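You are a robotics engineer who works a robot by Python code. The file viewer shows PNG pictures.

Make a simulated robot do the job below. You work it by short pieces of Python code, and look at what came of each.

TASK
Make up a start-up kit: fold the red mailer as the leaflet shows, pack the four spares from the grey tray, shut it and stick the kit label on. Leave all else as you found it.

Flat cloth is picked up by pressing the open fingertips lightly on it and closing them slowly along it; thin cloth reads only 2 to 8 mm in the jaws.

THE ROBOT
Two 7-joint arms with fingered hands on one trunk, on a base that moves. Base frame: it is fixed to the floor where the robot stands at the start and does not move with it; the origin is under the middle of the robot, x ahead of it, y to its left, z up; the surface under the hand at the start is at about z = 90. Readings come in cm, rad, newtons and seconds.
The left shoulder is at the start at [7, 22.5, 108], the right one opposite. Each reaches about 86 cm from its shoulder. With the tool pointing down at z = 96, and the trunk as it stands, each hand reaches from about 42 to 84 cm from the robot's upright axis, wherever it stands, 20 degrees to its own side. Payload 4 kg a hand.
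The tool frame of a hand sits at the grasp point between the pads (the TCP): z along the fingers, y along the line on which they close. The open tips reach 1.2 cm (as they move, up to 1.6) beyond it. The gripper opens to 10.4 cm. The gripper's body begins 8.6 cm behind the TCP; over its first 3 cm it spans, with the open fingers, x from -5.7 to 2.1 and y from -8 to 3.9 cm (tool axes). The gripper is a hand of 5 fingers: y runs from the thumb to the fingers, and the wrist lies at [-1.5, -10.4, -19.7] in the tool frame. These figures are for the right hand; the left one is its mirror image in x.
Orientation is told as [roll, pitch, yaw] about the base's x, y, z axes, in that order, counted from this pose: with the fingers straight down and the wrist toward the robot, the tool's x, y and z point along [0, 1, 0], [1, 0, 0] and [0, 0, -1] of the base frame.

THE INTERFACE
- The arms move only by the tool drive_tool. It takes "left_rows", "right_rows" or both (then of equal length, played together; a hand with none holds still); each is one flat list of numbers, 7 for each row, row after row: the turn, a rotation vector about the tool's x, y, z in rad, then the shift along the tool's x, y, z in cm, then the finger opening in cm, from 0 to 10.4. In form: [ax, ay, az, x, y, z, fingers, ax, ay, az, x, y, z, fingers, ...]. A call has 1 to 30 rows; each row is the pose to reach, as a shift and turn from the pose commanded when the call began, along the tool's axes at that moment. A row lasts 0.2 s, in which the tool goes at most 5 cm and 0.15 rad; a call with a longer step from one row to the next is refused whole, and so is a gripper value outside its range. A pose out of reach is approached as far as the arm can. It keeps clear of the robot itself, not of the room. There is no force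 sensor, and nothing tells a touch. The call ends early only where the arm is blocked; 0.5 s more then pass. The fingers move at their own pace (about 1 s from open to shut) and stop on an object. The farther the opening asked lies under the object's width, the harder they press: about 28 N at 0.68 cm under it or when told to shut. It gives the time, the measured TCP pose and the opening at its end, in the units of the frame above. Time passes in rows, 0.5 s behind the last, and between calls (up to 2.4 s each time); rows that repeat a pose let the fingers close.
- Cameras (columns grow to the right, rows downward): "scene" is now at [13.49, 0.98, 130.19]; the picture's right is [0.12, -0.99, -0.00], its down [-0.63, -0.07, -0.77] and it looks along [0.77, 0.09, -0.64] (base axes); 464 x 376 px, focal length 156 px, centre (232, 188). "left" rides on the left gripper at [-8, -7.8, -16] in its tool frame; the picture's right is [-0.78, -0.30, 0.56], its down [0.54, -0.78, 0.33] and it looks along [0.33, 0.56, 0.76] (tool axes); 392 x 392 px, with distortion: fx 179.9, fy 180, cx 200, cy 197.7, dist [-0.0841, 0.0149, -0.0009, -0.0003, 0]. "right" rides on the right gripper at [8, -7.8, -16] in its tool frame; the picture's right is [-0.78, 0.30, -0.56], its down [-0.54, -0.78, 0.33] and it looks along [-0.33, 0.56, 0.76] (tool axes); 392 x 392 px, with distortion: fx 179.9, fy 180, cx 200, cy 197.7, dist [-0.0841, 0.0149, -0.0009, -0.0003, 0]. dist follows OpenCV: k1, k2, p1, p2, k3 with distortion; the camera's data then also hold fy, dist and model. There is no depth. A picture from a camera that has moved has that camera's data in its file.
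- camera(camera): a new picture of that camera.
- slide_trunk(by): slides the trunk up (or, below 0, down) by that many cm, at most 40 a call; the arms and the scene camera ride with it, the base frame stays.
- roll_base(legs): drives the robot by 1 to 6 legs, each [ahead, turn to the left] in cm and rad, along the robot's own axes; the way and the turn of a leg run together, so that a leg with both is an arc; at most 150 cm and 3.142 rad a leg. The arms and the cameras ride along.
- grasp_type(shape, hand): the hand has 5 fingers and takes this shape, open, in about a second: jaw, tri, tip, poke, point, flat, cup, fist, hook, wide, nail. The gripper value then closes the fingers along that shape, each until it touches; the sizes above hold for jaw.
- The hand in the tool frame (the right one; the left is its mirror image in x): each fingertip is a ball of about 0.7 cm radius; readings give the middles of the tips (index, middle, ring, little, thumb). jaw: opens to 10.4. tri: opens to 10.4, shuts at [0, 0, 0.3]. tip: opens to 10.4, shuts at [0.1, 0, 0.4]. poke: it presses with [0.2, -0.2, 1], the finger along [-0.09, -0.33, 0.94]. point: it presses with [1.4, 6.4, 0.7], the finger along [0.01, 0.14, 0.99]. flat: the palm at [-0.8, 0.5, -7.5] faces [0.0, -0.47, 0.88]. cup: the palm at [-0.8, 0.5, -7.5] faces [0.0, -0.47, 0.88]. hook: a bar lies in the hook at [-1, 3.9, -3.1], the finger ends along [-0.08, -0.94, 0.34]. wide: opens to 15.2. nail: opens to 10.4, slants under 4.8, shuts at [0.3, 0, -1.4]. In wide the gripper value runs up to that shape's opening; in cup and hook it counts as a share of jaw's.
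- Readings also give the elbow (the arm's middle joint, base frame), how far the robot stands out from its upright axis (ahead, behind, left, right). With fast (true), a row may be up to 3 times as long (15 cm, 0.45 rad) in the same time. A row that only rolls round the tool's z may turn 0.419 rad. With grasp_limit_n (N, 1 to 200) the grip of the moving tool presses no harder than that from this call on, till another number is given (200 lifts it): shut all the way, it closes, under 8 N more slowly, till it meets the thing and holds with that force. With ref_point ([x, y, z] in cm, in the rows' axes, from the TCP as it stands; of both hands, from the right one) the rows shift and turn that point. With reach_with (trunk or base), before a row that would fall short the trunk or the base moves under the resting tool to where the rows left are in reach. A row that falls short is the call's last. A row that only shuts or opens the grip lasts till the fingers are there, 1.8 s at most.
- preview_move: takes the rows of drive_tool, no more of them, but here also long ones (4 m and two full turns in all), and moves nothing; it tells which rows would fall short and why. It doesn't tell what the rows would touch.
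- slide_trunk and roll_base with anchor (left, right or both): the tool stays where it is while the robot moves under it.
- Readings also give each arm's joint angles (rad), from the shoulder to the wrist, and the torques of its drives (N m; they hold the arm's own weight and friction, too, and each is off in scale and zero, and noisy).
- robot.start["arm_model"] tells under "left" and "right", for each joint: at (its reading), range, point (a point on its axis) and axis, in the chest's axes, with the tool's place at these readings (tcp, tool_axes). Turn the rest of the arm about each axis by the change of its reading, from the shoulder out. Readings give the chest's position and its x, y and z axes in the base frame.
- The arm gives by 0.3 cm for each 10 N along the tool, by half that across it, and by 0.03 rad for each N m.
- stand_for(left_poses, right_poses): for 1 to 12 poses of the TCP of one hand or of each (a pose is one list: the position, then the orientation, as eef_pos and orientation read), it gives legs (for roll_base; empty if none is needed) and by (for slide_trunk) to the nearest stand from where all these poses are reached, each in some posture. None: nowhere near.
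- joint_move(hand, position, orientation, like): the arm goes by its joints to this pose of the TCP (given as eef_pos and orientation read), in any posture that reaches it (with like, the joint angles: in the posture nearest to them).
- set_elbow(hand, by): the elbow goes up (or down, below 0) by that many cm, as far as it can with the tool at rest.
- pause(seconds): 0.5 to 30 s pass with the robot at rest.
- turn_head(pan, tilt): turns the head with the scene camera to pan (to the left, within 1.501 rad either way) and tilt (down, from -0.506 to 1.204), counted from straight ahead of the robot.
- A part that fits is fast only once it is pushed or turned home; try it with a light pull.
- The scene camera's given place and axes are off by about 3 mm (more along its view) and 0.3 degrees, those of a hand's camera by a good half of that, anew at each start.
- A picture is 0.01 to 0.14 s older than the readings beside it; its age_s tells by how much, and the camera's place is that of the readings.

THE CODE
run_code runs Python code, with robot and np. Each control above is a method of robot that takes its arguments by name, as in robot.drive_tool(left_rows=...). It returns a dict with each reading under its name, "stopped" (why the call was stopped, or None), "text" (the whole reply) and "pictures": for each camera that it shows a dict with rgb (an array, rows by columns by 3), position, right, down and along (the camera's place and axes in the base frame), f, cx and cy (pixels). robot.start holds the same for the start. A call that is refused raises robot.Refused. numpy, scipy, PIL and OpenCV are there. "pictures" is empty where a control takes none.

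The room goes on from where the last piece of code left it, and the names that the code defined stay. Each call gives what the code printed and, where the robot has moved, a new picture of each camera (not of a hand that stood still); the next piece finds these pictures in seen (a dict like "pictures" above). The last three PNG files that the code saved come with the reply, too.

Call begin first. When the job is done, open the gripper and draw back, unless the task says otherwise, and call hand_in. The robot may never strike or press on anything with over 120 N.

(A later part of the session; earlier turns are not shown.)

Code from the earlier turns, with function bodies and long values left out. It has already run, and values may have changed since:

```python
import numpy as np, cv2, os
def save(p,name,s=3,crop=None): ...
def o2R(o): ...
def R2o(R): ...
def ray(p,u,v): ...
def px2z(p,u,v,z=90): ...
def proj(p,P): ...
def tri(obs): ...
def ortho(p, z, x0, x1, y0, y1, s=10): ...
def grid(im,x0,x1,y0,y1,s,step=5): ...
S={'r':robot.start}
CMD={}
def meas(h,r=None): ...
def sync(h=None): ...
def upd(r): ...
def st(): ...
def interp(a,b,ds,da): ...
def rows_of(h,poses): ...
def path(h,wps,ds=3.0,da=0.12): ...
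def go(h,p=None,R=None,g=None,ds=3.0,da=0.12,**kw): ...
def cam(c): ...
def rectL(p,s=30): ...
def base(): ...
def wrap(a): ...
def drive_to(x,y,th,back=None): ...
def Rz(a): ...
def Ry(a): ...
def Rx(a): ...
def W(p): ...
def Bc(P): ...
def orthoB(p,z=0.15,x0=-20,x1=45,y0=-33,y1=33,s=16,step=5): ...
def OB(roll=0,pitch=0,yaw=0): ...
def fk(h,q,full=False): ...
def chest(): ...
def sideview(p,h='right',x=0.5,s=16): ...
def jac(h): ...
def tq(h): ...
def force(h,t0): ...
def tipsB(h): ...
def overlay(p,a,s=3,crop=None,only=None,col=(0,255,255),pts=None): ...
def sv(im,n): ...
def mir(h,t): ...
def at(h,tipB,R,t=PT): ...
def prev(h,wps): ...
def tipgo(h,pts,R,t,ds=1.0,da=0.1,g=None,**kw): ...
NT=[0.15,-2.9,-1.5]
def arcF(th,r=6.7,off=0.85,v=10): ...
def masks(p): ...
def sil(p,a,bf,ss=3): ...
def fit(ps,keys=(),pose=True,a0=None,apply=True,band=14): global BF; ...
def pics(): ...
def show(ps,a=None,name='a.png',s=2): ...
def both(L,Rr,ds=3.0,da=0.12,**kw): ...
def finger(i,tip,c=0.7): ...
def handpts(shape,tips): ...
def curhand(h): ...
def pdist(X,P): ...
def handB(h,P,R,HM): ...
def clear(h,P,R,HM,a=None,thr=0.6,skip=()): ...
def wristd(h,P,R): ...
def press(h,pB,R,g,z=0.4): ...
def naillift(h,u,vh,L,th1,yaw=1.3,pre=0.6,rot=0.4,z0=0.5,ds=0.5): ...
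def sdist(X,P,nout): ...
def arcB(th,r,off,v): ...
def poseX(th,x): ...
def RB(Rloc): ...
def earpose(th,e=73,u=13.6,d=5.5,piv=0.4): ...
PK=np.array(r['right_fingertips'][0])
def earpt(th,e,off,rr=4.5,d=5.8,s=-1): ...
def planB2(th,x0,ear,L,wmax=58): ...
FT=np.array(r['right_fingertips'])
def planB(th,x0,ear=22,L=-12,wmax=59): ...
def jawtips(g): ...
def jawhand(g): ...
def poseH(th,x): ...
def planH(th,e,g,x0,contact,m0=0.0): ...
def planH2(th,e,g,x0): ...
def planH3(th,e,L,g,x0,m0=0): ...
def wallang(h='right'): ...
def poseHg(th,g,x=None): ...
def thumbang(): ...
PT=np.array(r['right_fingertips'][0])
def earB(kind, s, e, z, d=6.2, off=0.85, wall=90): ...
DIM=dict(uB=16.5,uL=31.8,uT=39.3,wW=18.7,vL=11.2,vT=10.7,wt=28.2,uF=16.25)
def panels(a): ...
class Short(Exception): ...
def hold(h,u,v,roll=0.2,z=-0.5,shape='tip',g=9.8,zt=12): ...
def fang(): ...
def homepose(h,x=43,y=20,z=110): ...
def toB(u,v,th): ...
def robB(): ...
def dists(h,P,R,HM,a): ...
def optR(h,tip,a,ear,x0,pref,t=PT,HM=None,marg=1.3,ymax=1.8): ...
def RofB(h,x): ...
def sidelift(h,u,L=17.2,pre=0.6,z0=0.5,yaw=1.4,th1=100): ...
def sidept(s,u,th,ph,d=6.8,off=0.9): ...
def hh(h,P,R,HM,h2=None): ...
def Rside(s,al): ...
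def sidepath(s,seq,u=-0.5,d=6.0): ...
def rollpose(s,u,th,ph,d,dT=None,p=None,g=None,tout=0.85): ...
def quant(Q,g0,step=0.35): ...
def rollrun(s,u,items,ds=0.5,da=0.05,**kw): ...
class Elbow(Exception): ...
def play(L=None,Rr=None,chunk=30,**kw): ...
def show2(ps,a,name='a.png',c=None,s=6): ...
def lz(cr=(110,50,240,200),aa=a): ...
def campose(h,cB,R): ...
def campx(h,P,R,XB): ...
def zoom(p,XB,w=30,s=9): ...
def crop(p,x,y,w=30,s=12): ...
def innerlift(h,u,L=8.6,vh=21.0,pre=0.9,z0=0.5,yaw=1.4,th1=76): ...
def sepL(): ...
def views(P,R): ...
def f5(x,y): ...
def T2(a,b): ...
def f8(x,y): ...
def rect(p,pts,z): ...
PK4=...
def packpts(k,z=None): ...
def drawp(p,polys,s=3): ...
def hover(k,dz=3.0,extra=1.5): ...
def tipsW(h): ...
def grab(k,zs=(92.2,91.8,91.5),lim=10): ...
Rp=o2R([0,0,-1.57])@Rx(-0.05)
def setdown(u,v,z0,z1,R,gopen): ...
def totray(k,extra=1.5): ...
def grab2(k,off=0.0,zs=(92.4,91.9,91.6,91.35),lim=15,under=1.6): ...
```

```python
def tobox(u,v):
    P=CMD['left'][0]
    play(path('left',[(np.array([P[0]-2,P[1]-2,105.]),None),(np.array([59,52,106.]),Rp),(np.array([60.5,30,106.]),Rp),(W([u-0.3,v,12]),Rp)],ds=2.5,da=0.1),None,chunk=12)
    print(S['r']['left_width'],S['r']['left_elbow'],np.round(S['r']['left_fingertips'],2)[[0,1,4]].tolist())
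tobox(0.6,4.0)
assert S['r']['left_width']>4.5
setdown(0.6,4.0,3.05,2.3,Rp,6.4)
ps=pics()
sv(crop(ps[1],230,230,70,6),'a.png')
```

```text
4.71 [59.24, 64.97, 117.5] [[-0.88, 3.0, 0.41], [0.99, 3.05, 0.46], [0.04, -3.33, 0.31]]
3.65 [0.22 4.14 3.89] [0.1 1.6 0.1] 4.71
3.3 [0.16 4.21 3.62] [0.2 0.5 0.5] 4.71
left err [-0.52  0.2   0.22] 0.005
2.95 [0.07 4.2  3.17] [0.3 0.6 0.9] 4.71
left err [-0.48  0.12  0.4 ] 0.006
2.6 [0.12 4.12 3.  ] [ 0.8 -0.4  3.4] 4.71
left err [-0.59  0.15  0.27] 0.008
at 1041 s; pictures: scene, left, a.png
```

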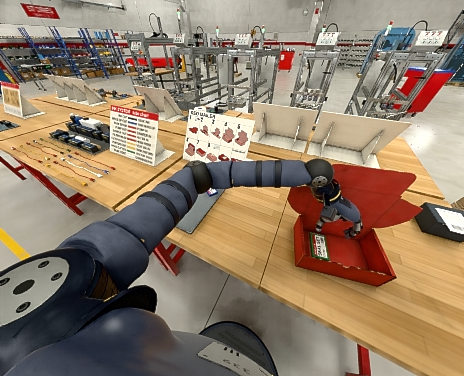

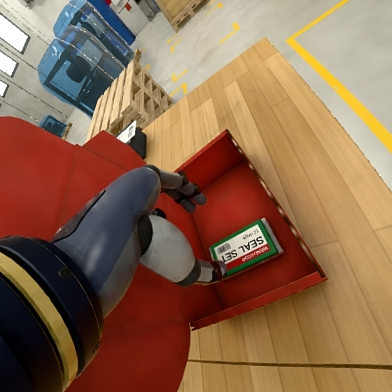

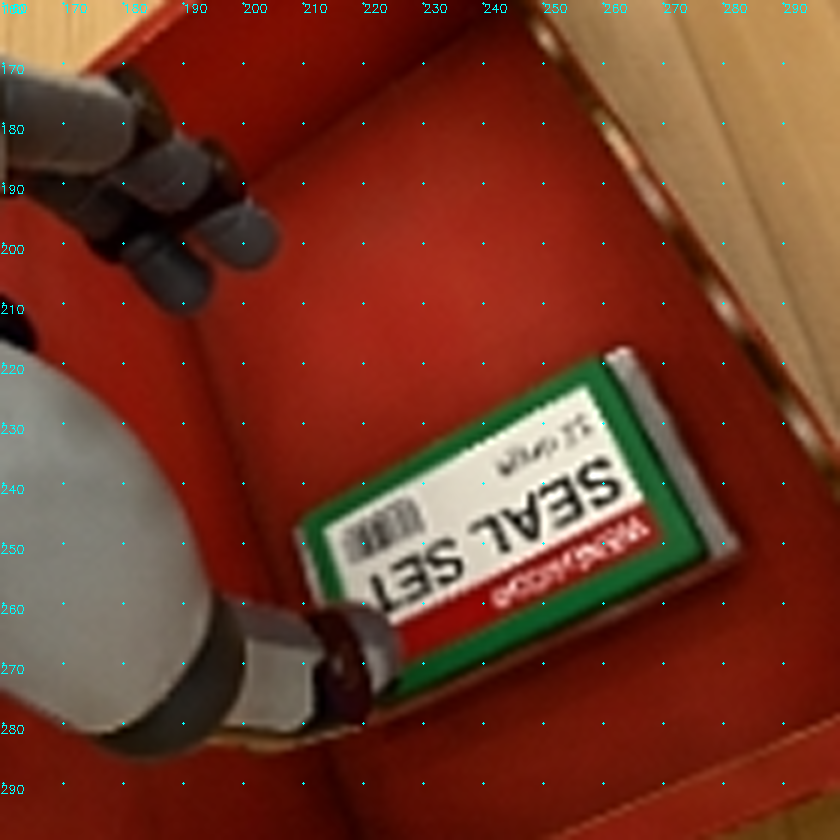

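```python
d=PK4['black'];c=d['c'];Rg=o2R([0,0,d['yaw']])@Rx(-0.05)
play(path('left',[(np.array([60,32,107.]),None),(np.array([59,55,107.]),None),(np.array([80,70,104.]),Rg,d['Wd']+1.0),(np.array([85,71,97.]),None)],ds=3,da=0.12),None,chunk=12)
pa=cam('left');psn=cam('scene')
sv(drawp(pa,[packpts('black'),packpts('blue')],3),'a.png');st()
```

```text
left err [-0.57  0.26  0.26] 0.006
left [84.63, 71.08, 97.25] [-0.001, -0.047, 0.013] w 6.33 tri q [1.18, 1.084, -1.279, 1.616, 0.873, -1.028, 0.883] el [48.8, 91.3, 118.42]
right [42.88, -0.27, 114.13] [0.001, -0.155, 0.102] w 9.0 jaw q [1.897, 1.986, -1.496, 2.318, 1.693, -1.136, 0.052] el [0.89, -5.54, 120.96]
t 1049.0 base [15.92, 46.05, -0.201] chest [15.78, 46.08, 124.15]
at 1049 s; pictures: scene, left, a.png
```

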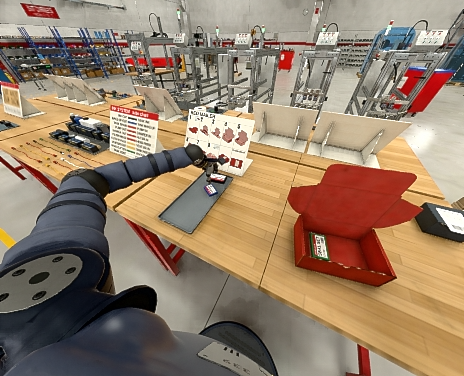

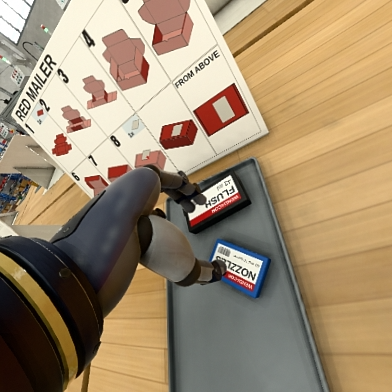

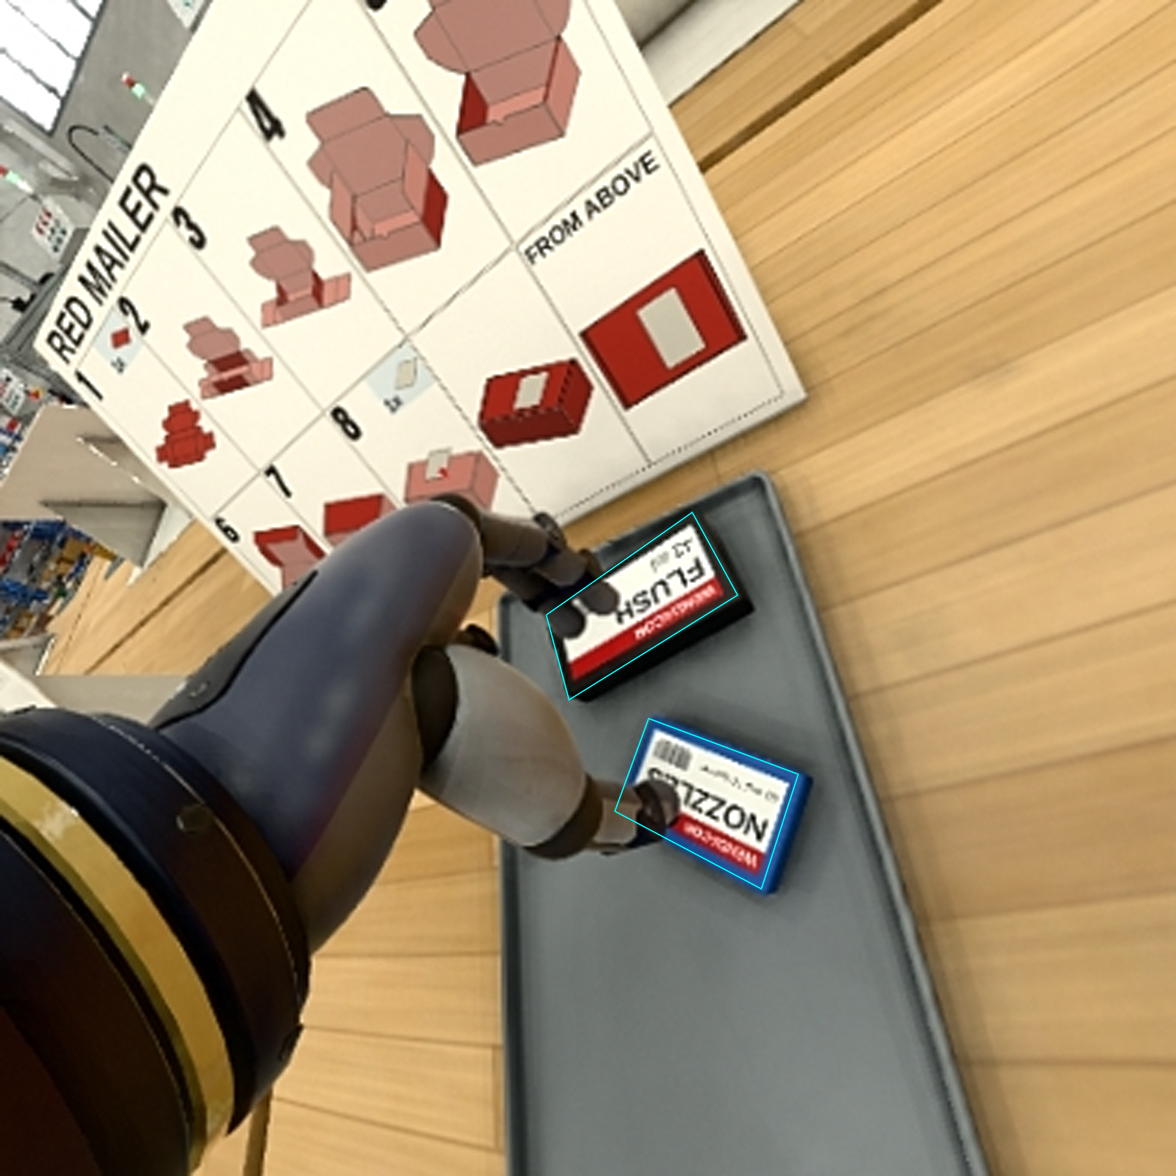

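```python
for uv in [(805,398),(560,527),(680,465)]: print('leaflet foot',np.round(px2z(pa,uv[0]/3-.33,uv[1]/3-.33,90.1),1))
for uv in [(757,473),(610,548),(505,595)]: print('rim',np.round(px2z(pa,uv[0]/3-.33,uv[1]/3-.33,91.5),1))
HM=curhand('left');X=np.array(HM[1]);print(X[:,1].max(),[ (n,np.round(x,1).tolist(),r) for n,x,r in zip(HM[0],X,HM[2]) if x[1]+r>5.3][:20])
leafA=pa
```

```text
leaflet foot [97.7 58.6 90.1]
leaflet foot [101.   74.7  90.1]
leaflet foot [99.1 66.  90.1]
rim [94.1 62.7 91.5]
rim [95.6 71.4 91.5]
rim [97.5 79.1 91.5]
5.917670708863936 [('idxP', [0.9, 4.4, -5.5], np.float64(0.9428571428571428)), ('idxP', [0.9, 4.6, -4.9], np.float64(0.9285714285714286)), ('idxP', [0.9, 4.9, -4.3], np.float64(0.9142857142857144)), ('idxP', [0.9, 5.2, -3.7], np.float64(0.9)), ('idxM', [0.9, 5.2, -3.7], np.float64(0.9)), ('idxM', [0.9, 5.1, -3.1], np.float64(0.875)), ('idxM', [0.9, 5.0, -2.4], np.float64(0.8500000000000001)), ('idxM', [0.9, 4.9, -1.8], np.float64(0.8250000000000001)), ('idxM', [0.9, 4.8, -1.1], np.float64(0.8)), ('idxD', [0.9, 4.8, -1.1], np.float64(0.8)), ('midP', [-1.0, 4.3, -6.3], np.float64(0.9625)), ('midP', [-1.0, 4.7, -5.8], np.float64(0.95)), ('midP', [-1.0, 5.0, -5.3], np.float64(0.9375)), ('midP', [-0.9, 5.3, -4.8], np.float64(0.925)), ('midP', [-0.9, 5.6, -4.2], np.float64(0.9125)), ('midP', [-0.9, 5.9, -3.7], np.float64(0.9)), ('midM', [-0.9, 5.9, -3.7], np.float64(0.9)), ('midM', [-0.9, 5.7, -3.0], np.float64(0.875)), ('midM', [-0.9, 5.5, -2.3], np.float64(0.8500000000000001)), ('midM', [-0.9, 5.4, -1.6], np.float64(0.8250000000000001))]
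at 1049 s; pictures: none, as the robot has not moved
```

```python
go('left',np.array([c[0],c[1],96.]),ds=2)
print(np.round(tipsW('left')[[0,1,4]],2).tolist());leafB=cam('left')
zg=grab2('black',off=0.0,zs=(93.0,92.4,91.9,91.6))
leafC=cam('left')
```

```text
[[94.71, 70.48, 95.97], [94.64, 72.22, 96.12], [86.81, 71.19, 95.66]]
93.0 [[94.47, 70.41, 92.9], [94.4, 72.15, 93.05], [86.57, 71.12, 92.59]] [ 4.  -1.  -2.7]
92.4 [[94.52, 70.36, 92.37], [94.45, 72.1, 92.52], [86.62, 71.07, 92.05]] [ 3.  -1.  -1.2]
91.9 [[94.55, 70.23, 91.82], [94.48, 71.97, 91.97], [86.65, 70.94, 91.51]] [ 2.6 -0.9 -1.4]
91.6 [[94.8, 70.41, 91.55], [94.73, 72.15, 91.7], [86.9, 71.12, 91.24]] [ 2.8 -0.9 -1.9]
w 5.02 [[94.2, 70.48, 91.61], [94.18, 72.13, 91.63], [87.66, 71.24, 91.32]]
w 5.0 zg 91.81
at 1059 s; pictures: scene, left, a.png
```

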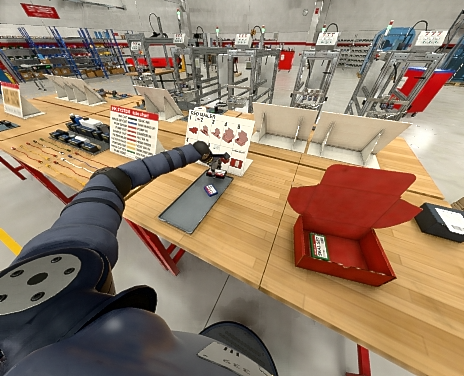

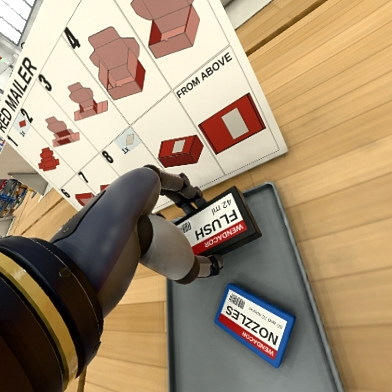

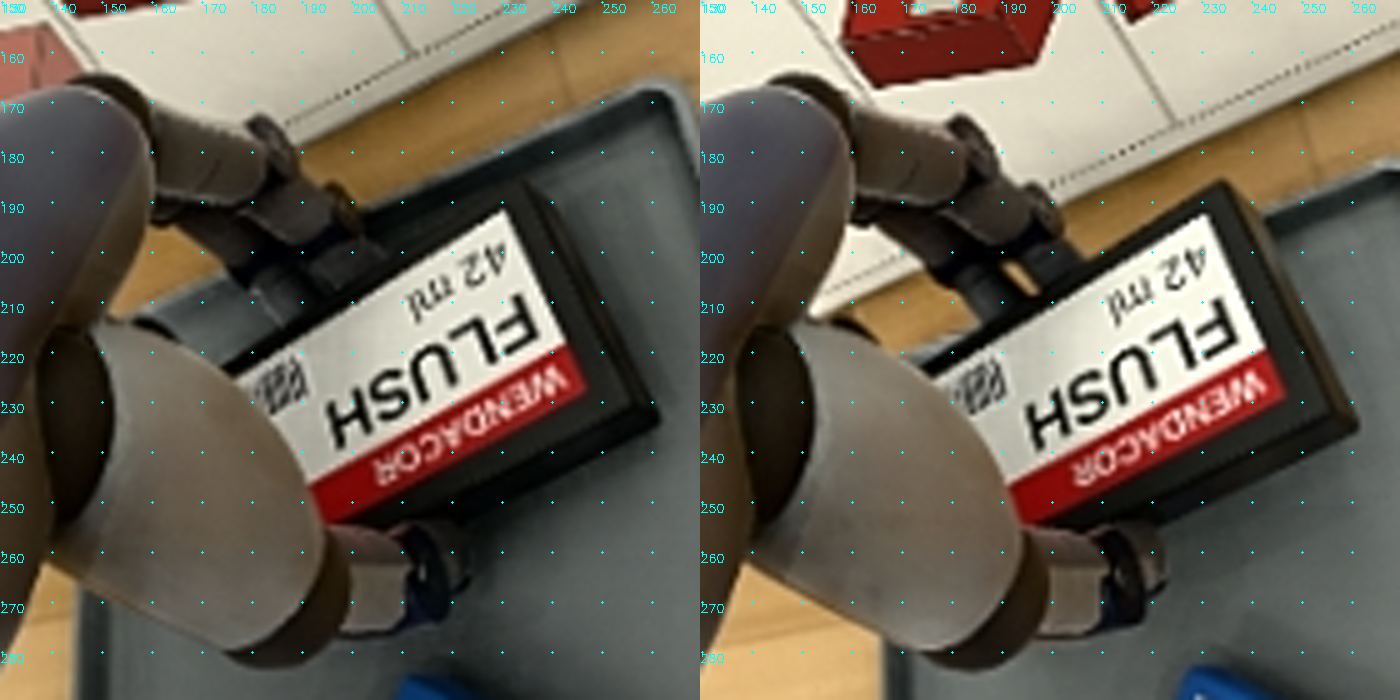

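```python
P=CMD['left'][0]
go('left',P+[-4,0,5],ds=2)
tobox(0.6,-4.3)
HM=curhand('left');X=handB('left',W([0.3,-4.2,1.6]),Rp,HM)
m=X[:,2]<3.6
print('max v of hand below z=3.6:',(X[m,1]+HM[2][m]).max(),'min v overall below 8.7',(X[X[:,2]<9,1]-HM[2][X[:,2]<9]).min())
p=cam('left')
im=ortho(p,92.9,52,73,5,32,s=30).copy()
for v in range(-12,13,2):
    for u in range(-8,9,2):
        q=W([u,v,0]);cv2.circle(im,(int((32-q[1])*30),int((73-q[0])*30)),2,(0,255,255),-1)
    cv2.putText(im,str(v),(int((32-W([0,v,0])[1])*30),14),0,0.5,(0,255,255),1)
sv(im,'a.png')
```

```text
4.98 [58.09, 56.08, 119.57] [[-0.8, 3.29, 0.36], [0.88, 3.22, 0.36], [-0.03, -3.41, 0.3]]
max v of hand below z=3.6: 0.24823487379604003 min v overall below 8.7 -10.517910531540059
at 1070 s; pictures: scene, left, a.png
```

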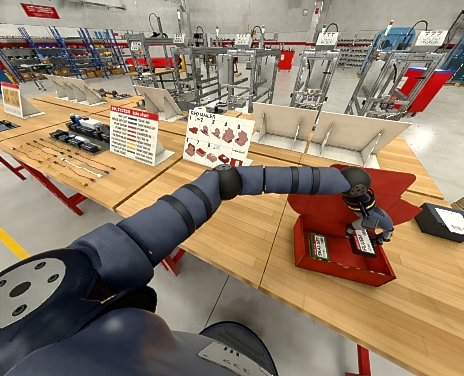

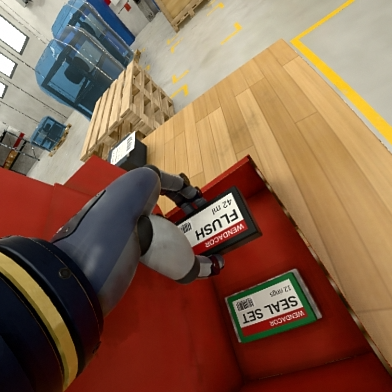

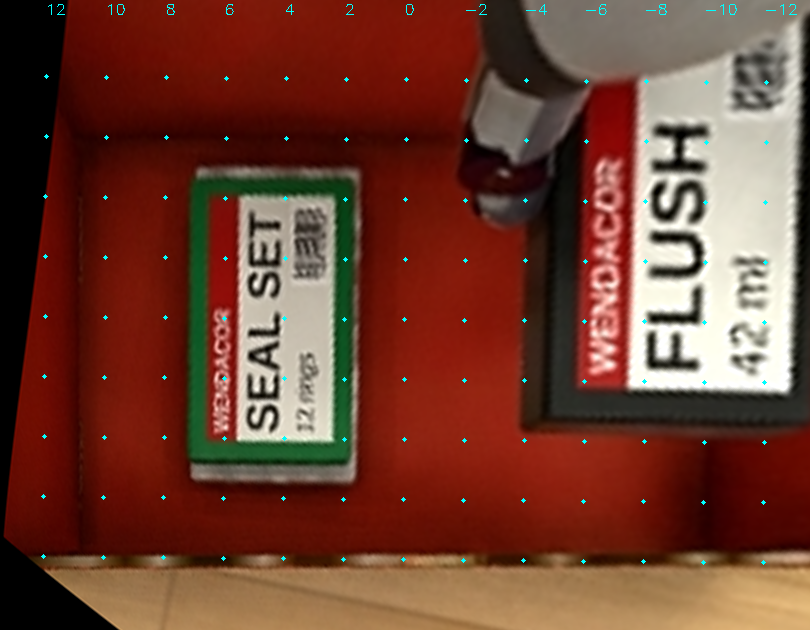

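```python
setdown(0.6,-4.2,1.65,0.9,Rp,6.1)
pq=cam('left')
p=totray('blue')
sv(crop(pq,230,240,80,5),'b.png')
```

```text
2.25 [ 0.18 -4.17  2.54] [-0.1  1.4  0.3] 4.97
1.9 [ 0.2 -4.   2.1] [-0.4  2.6  1.4] 4.95
1.55 [ 0.18 -4.23  1.85] [0.2 1.7 1. ] 4.95
left err [-0.44  0.05  0.47] 0.01
1.2 [ 0.16 -4.15  1.67] [0.5 1.1 5.6] 4.95
left err [-0.59  0.14  0.3 ] 0.01
[[83.1, 68.19, 94.99], [84.42, 69.4, 94.94], [78.53, 73.88, 94.7]] [46.12, 93.36, 119.61]
at 1086 s; pictures: scene, left, a.png, b.png
```

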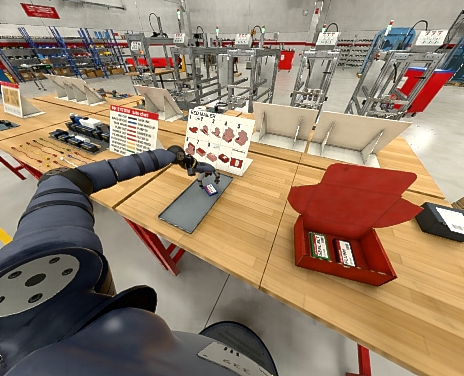

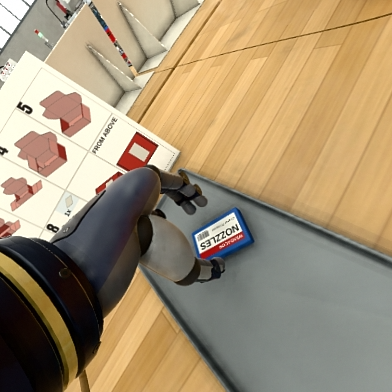

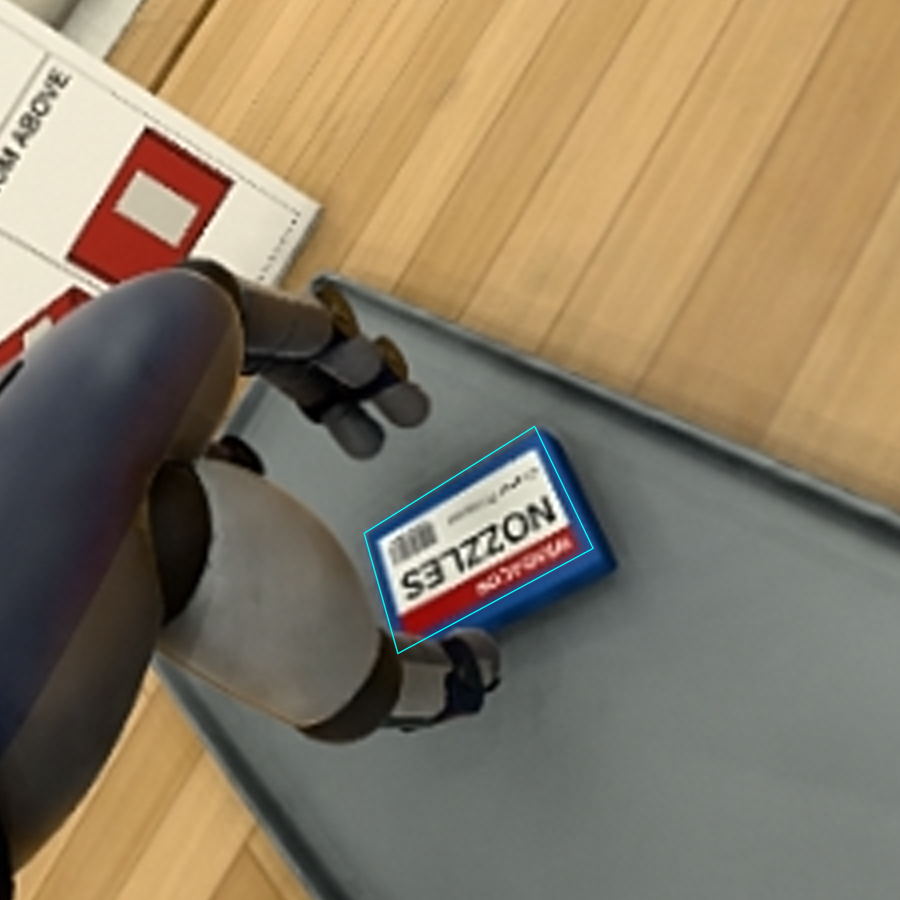

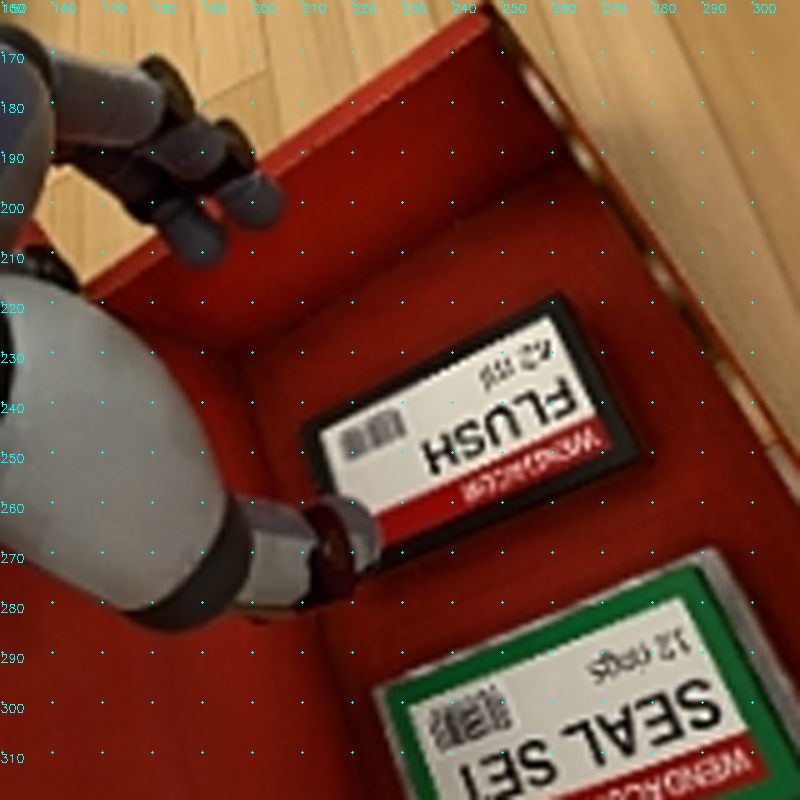

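```python
zg=grab2('blue',off=0.1,zs=(92.6,92.0,91.6,91.4))
```

```text
92.6 [[83.34, 68.38, 92.73], [84.66, 69.59, 92.68], [78.77, 74.07, 92.44]] [-0.9  0.8  0.8]
92.0 [[83.47, 68.23, 92.11], [84.79, 69.44, 92.06], [78.9, 73.92, 91.82]] [-0.2  0.2  0.4]
91.6 [[83.23, 68.08, 91.67], [84.55, 69.29, 91.62], [78.66, 73.77, 91.38]] [ 1.5 -0.5 -1.6]
91.4 [[83.24, 68.09, 91.58], [84.56, 69.29, 91.53], [78.84, 73.85, 91.34]] [-0.1  0.4  1.6]
w 3.86 [[82.48, 68.86, 91.48], [83.69, 70.13, 91.53], [79.16, 73.25, 91.25]]
w 3.84 zg 91.73
at 1094 s; pictures: scene, left, a.png
```

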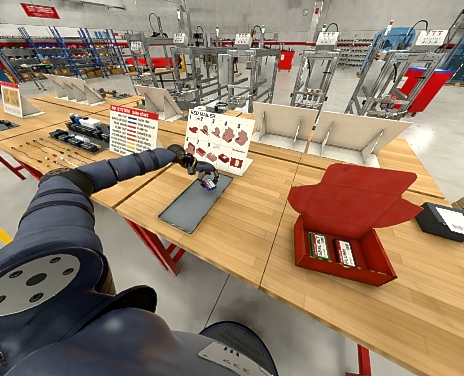

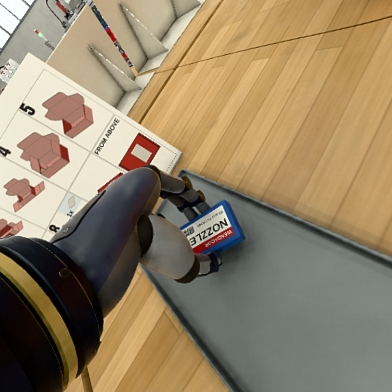

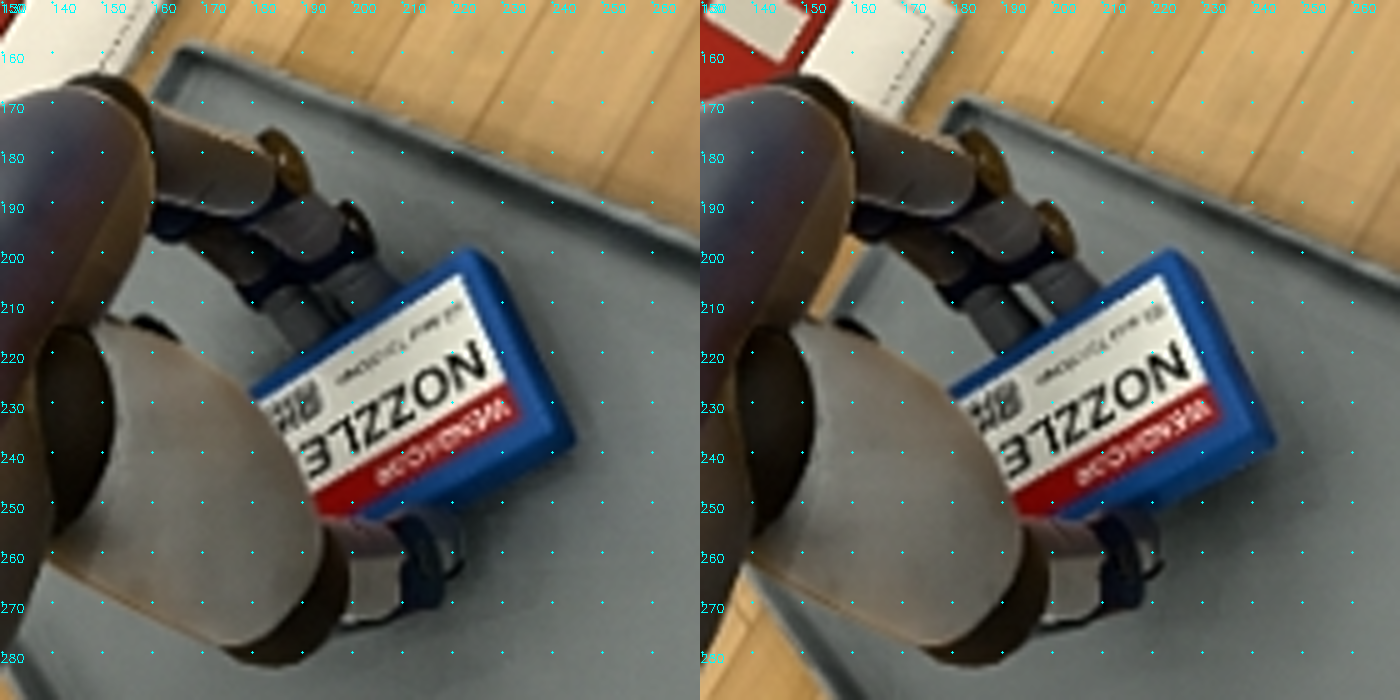

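```python
tobox(0.6,-4.2)
assert S['r']['left_width']>3.6
setdown(0.6,-4.2,3.7,2.9,Rp,5.5)
ps=pics()
sv(crop(ps[1],250,260,90,5),'a.png')
```

```text
left err [-0.54  0.27  0.43] 0.006
left err [-0.76  0.22  0.3 ] 0.006
3.82 [58.18, 56.35, 119.66] [[-0.84, 2.49, 0.37], [0.93, 2.57, 0.41], [-0.1, -2.97, 0.24]]
left err [-0.49  0.43  0.17] 0.006
left err [-0.6   0.24  0.11] 0.006
4.3 [-0.   -3.96  4.41] [ 0.2 -0.3  0.1] 3.82
3.95 [ 0.22 -3.87  4.08] [-0.2  2.5  2. ] 3.86
left err [-0.39  0.48  0.21] 0.006
3.6 [ 0.21 -3.72  3.81] [-0.6  1.2  1.6] 3.86
3.25 [ 0.19 -3.89  3.47] [-0.4  3.3  3.7] 3.86
left err [-0.43  0.3   0.52] 0.004
2.9 [ 0.17 -3.9   3.42] [-0.3  4.3  7.5] 3.89
left err [-0.69  0.4   0.32] 0.002
at 1110 s; pictures: scene, left, a.png
```

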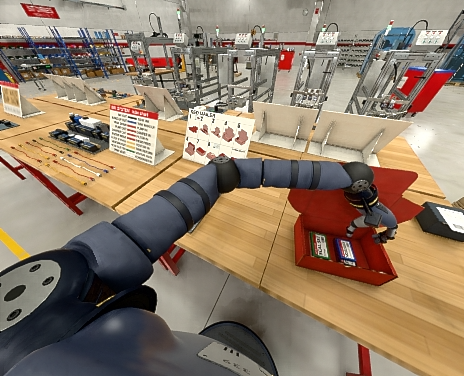

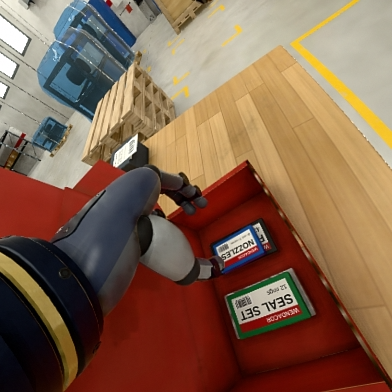

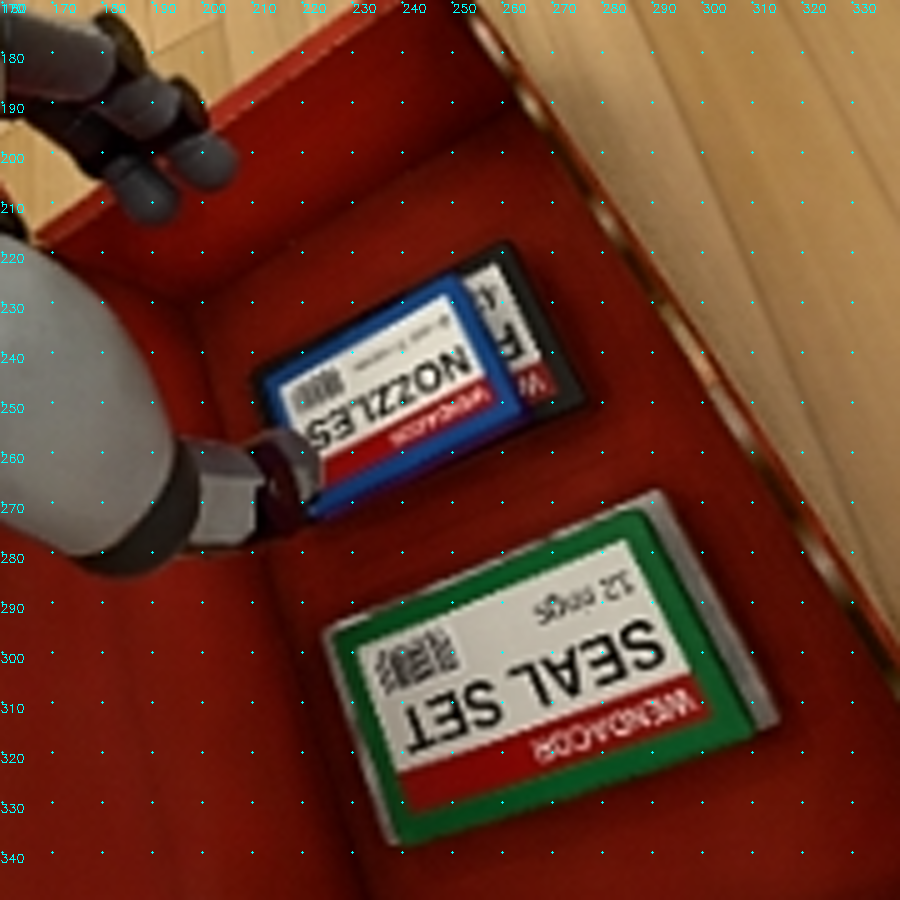

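```python
play(path('left',[(np.array([59,30,108.]),None),(np.array([59,55,108.]),None),(np.array([84,84,101.]),o2R([0,-0.5,-0.1]),3.0)],ds=3,da=0.12),None,chunk=12)
leafD=cam('left')
go('left',np.array([88,72,99.]),o2R([0,-0.4,-0.1]));leafE=cam('left')
sv(cv2.resize(leafD['rgb'],None,fx=3,fy=3,interpolation=cv2.INTER_CUBIC),'a.png')
sv(cv2.resize(leafE['rgb'],None,fx=3,fy=3,interpolation=cv2.INTER_CUBIC),'b.png');st()
```

```text
left err [-0.52  0.36  0.21] 0.007
left [87.7, 72.11, 99.44] [0.006, -0.404, -0.109] w 3.16 tri q [1.189, 1.196, -1.4, 1.682, 0.499, -0.654, 1.115] el [45.69, 93.22, 118.96]
right [42.89, -0.23, 114.09] [0.001, -0.155, 0.102] w 9.0 jaw q [1.831, 1.983, -1.429, 2.313, 1.716, -1.122, 0.052] el [0.79, -5.54, 120.92]
t 1118.4 base [15.92, 46.05, -0.201] chest [15.77, 46.06, 123.76]
at 1118 s; pictures: scene, left, a.png, b.png
```

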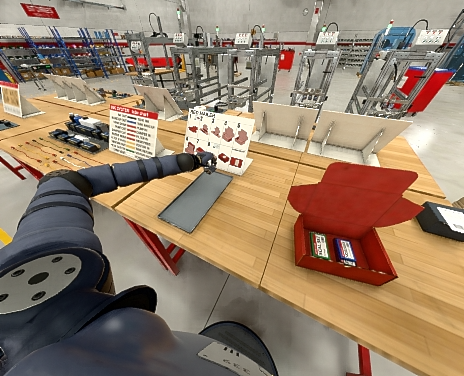

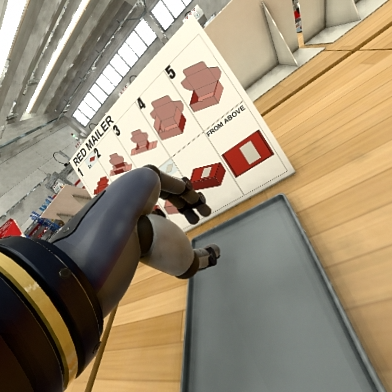

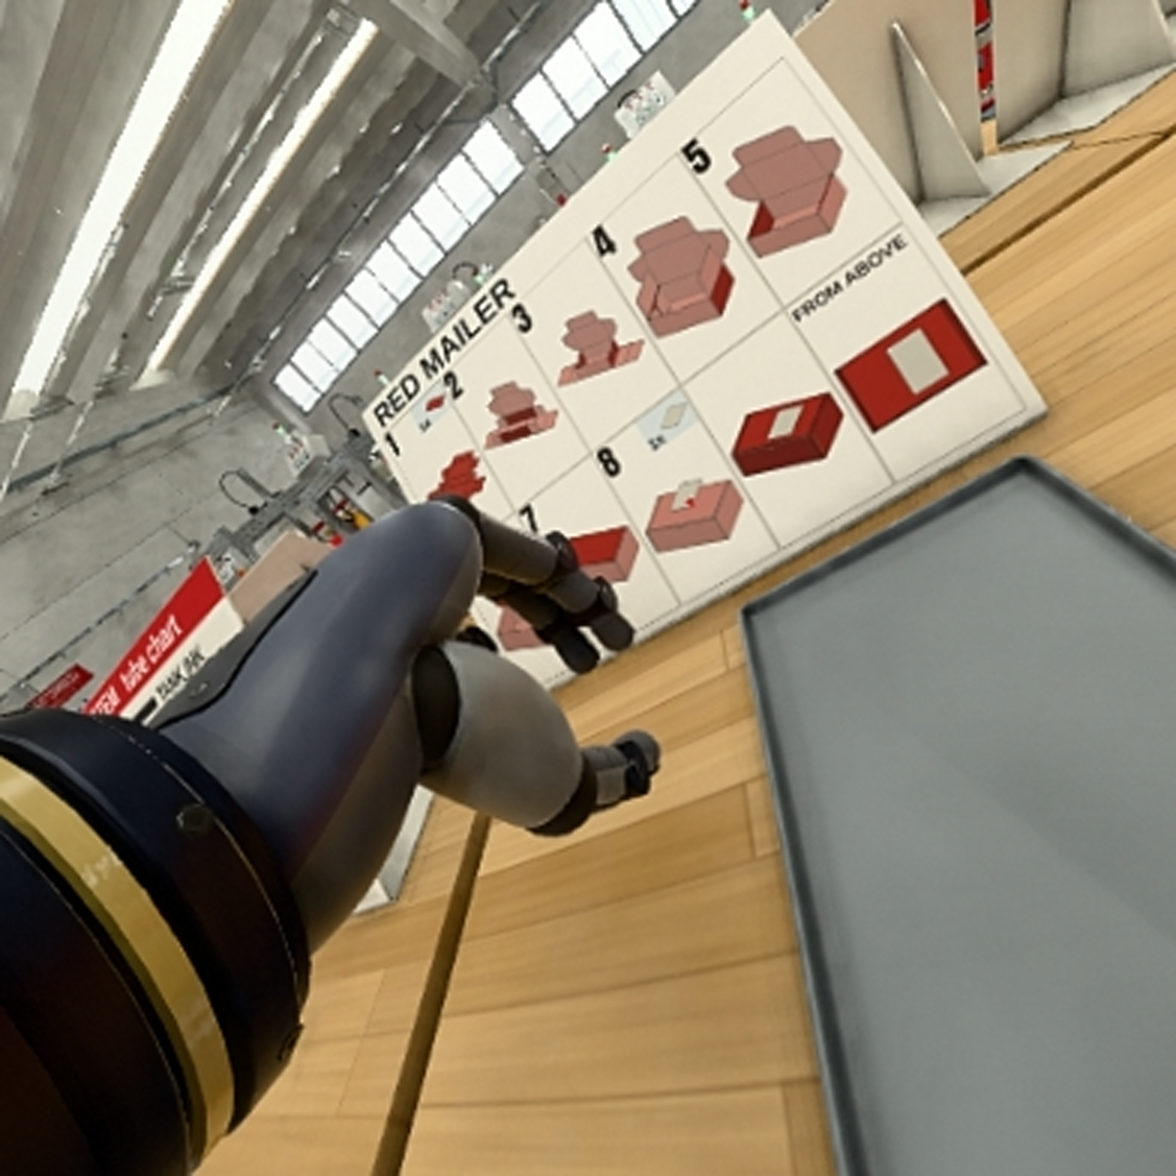

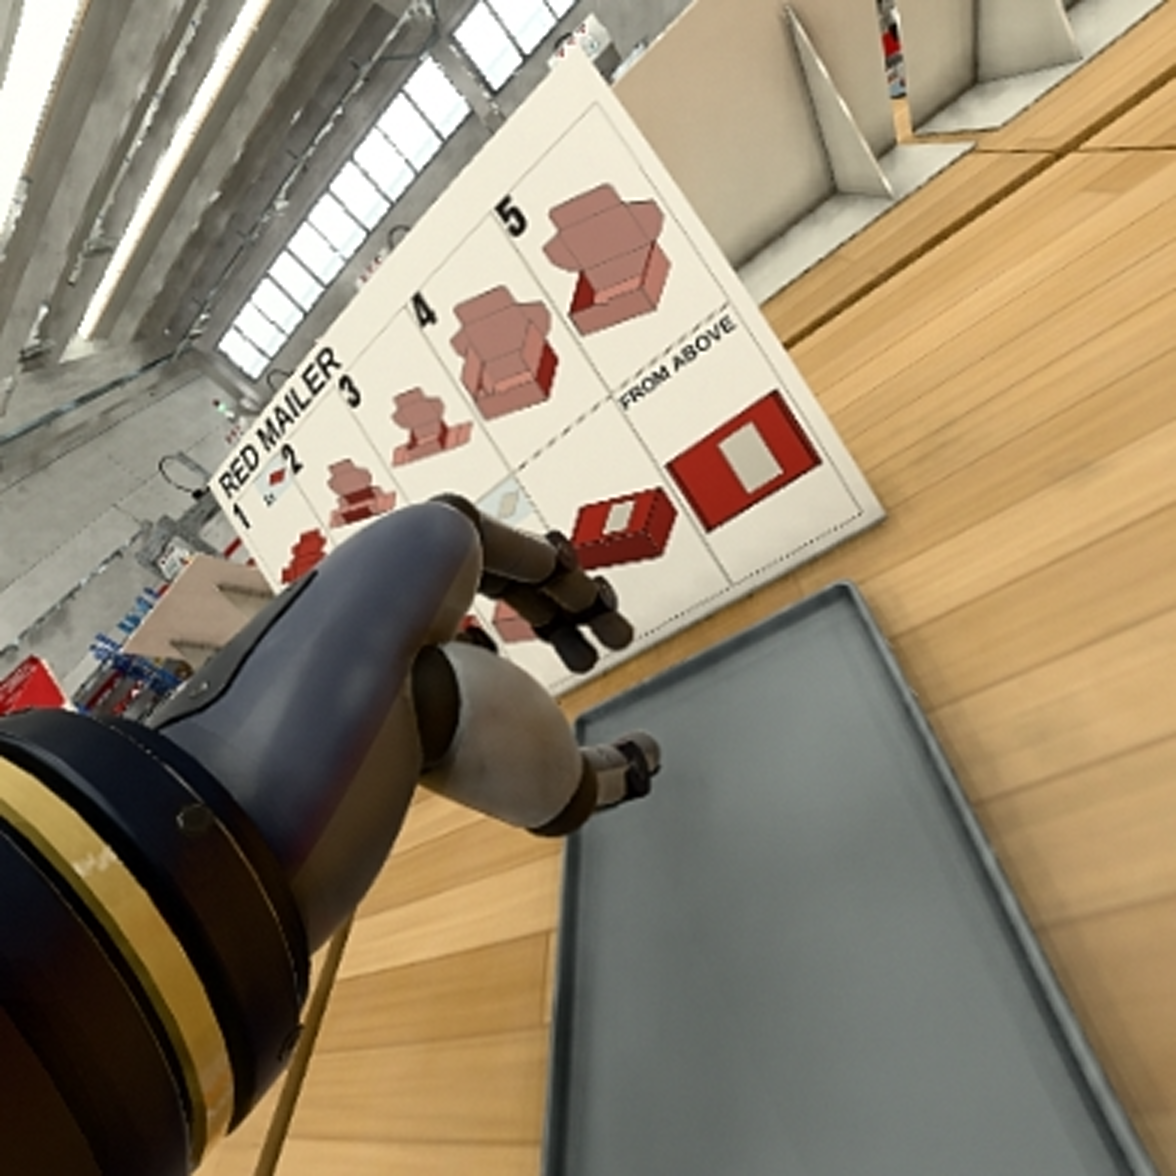

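```python
def t3(a,b): return tri([(leafD,a[0]/3-.33,a[1]/3-.33),(leafE,b[0]/3-.33,b[1]/3-.33)])
A_,e1=t3((1047,410),(886,517));B_,e2=t3((769,11),(580,48));C_,e3=t3((360,412),(208,485))
print(np.round(A_,1),np.round(B_,1),np.round(C_,1),e1,e2,e3)
ex=np.array([97.7-101.0,58.6-74.7,0]);ex/=np.linalg.norm(ex);ey=B_-A_;ey-=ex*(ey@ex);print(np.linalg.norm(ey));ey/=np.linalg.norm(ey)
def leaf(p,x0,x1,y0,y1,s):
    xs=np.arange(x0,x1,1/s);ys=np.arange(y1,y0,-1/s);X,Y=np.meshgrid(xs,ys)
    uv=proj(p,A_+X.reshape(-1,1)*ex+Y.reshape(-1,1)*ey).astype(np.float32)
    return cv2.remap(p['rgb'],uv[:,0].reshape(X.shape),uv[:,1].reshape(X.shape),cv2.INTER_CUBIC)
sv(np.vstack([leaf(leafB,-26,0,2,13,55),leaf(leafD,-26,0,2,13,55)]),'a.png')
go('left',np.array([78,72,106.]),o2R([0,-0.15,-0.5]))
```

```text
[96.6 58.9 91. ] [110.7  56.  116.5] [119.   96.  116.7] [0.01057821000787734, 0.01057821000790135] [0.012764765712673234, 0.012764765712642855] [0.13730874739564472, 0.13730874739567078]
29.310796243645473
at 1120 s; pictures: scene, left, a.png
```

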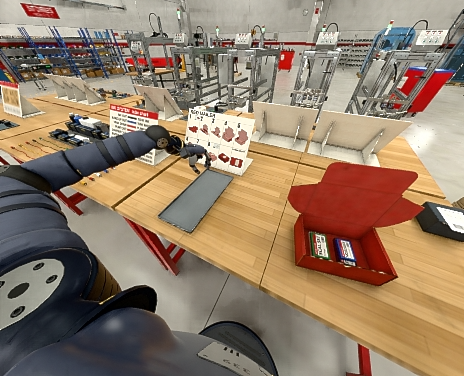

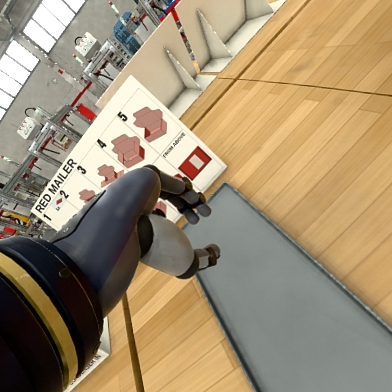

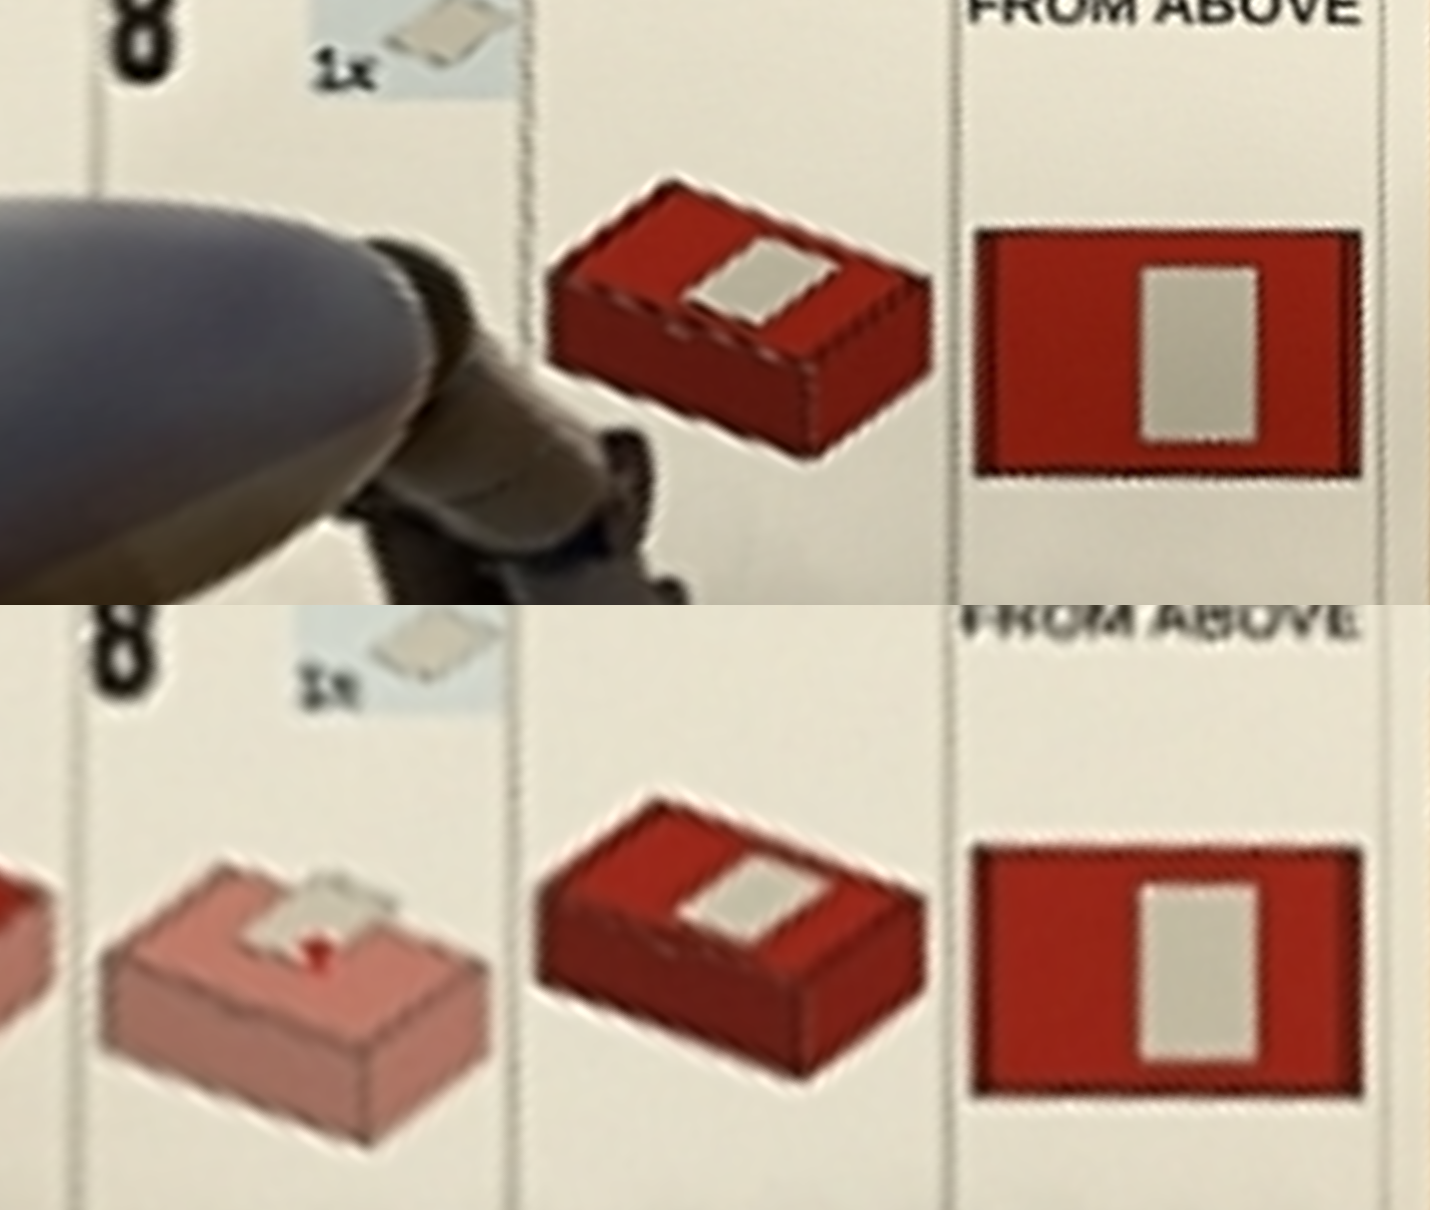

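```python
print(DIM,PT,PK,NT,FT)
pl,Rl=homepose('left',x=40,y=24,z=113);pr,Rr_=homepose('right',x=40,y=24,z=113)
both([(pl,Rl,9.0)],[(pr,Rr_,9.0)],chunk=8)
st()
```

```text
{'uB': 16.5, 'uL': 31.8, 'uT': 39.3, 'wW': 18.7, 'vL': 11.2, 'vT': 10.7, 'wt': 28.2, 'uF': 16.25} [1.38 6.23 0.05] [0.16 0.01 0.39] [0.15, -2.9, -1.5] [[ 1.21  9.63 -2.52]
 [-1.09 10.65 -1.95]
 [-3.38  9.69 -2.36]
 [-5.51  7.4  -3.41]
 [ 3.97  5.59 -4.71]]
left [59.59, 61.69, 113.3] [0.006, -0.147, -1.003] w 8.96 tri q [1.524, 1.55, -1.218, 2.346, 1.763, -0.993, 0.024] el [36.34, 98.5, 123.93]
right [50.14, 14.63, 113.1] [-0.005, -0.148, 0.599] w 9.0 jaw q [1.754, 1.534, -1.459, 2.344, 1.752, -0.983, 0.035] el [14.11, -10.09, 124.53]
t 1121.9 base [15.92, 46.05, -0.201] chest [15.75, 45.99, 123.66]
at 1122 s; pictures: scene, right, left
```

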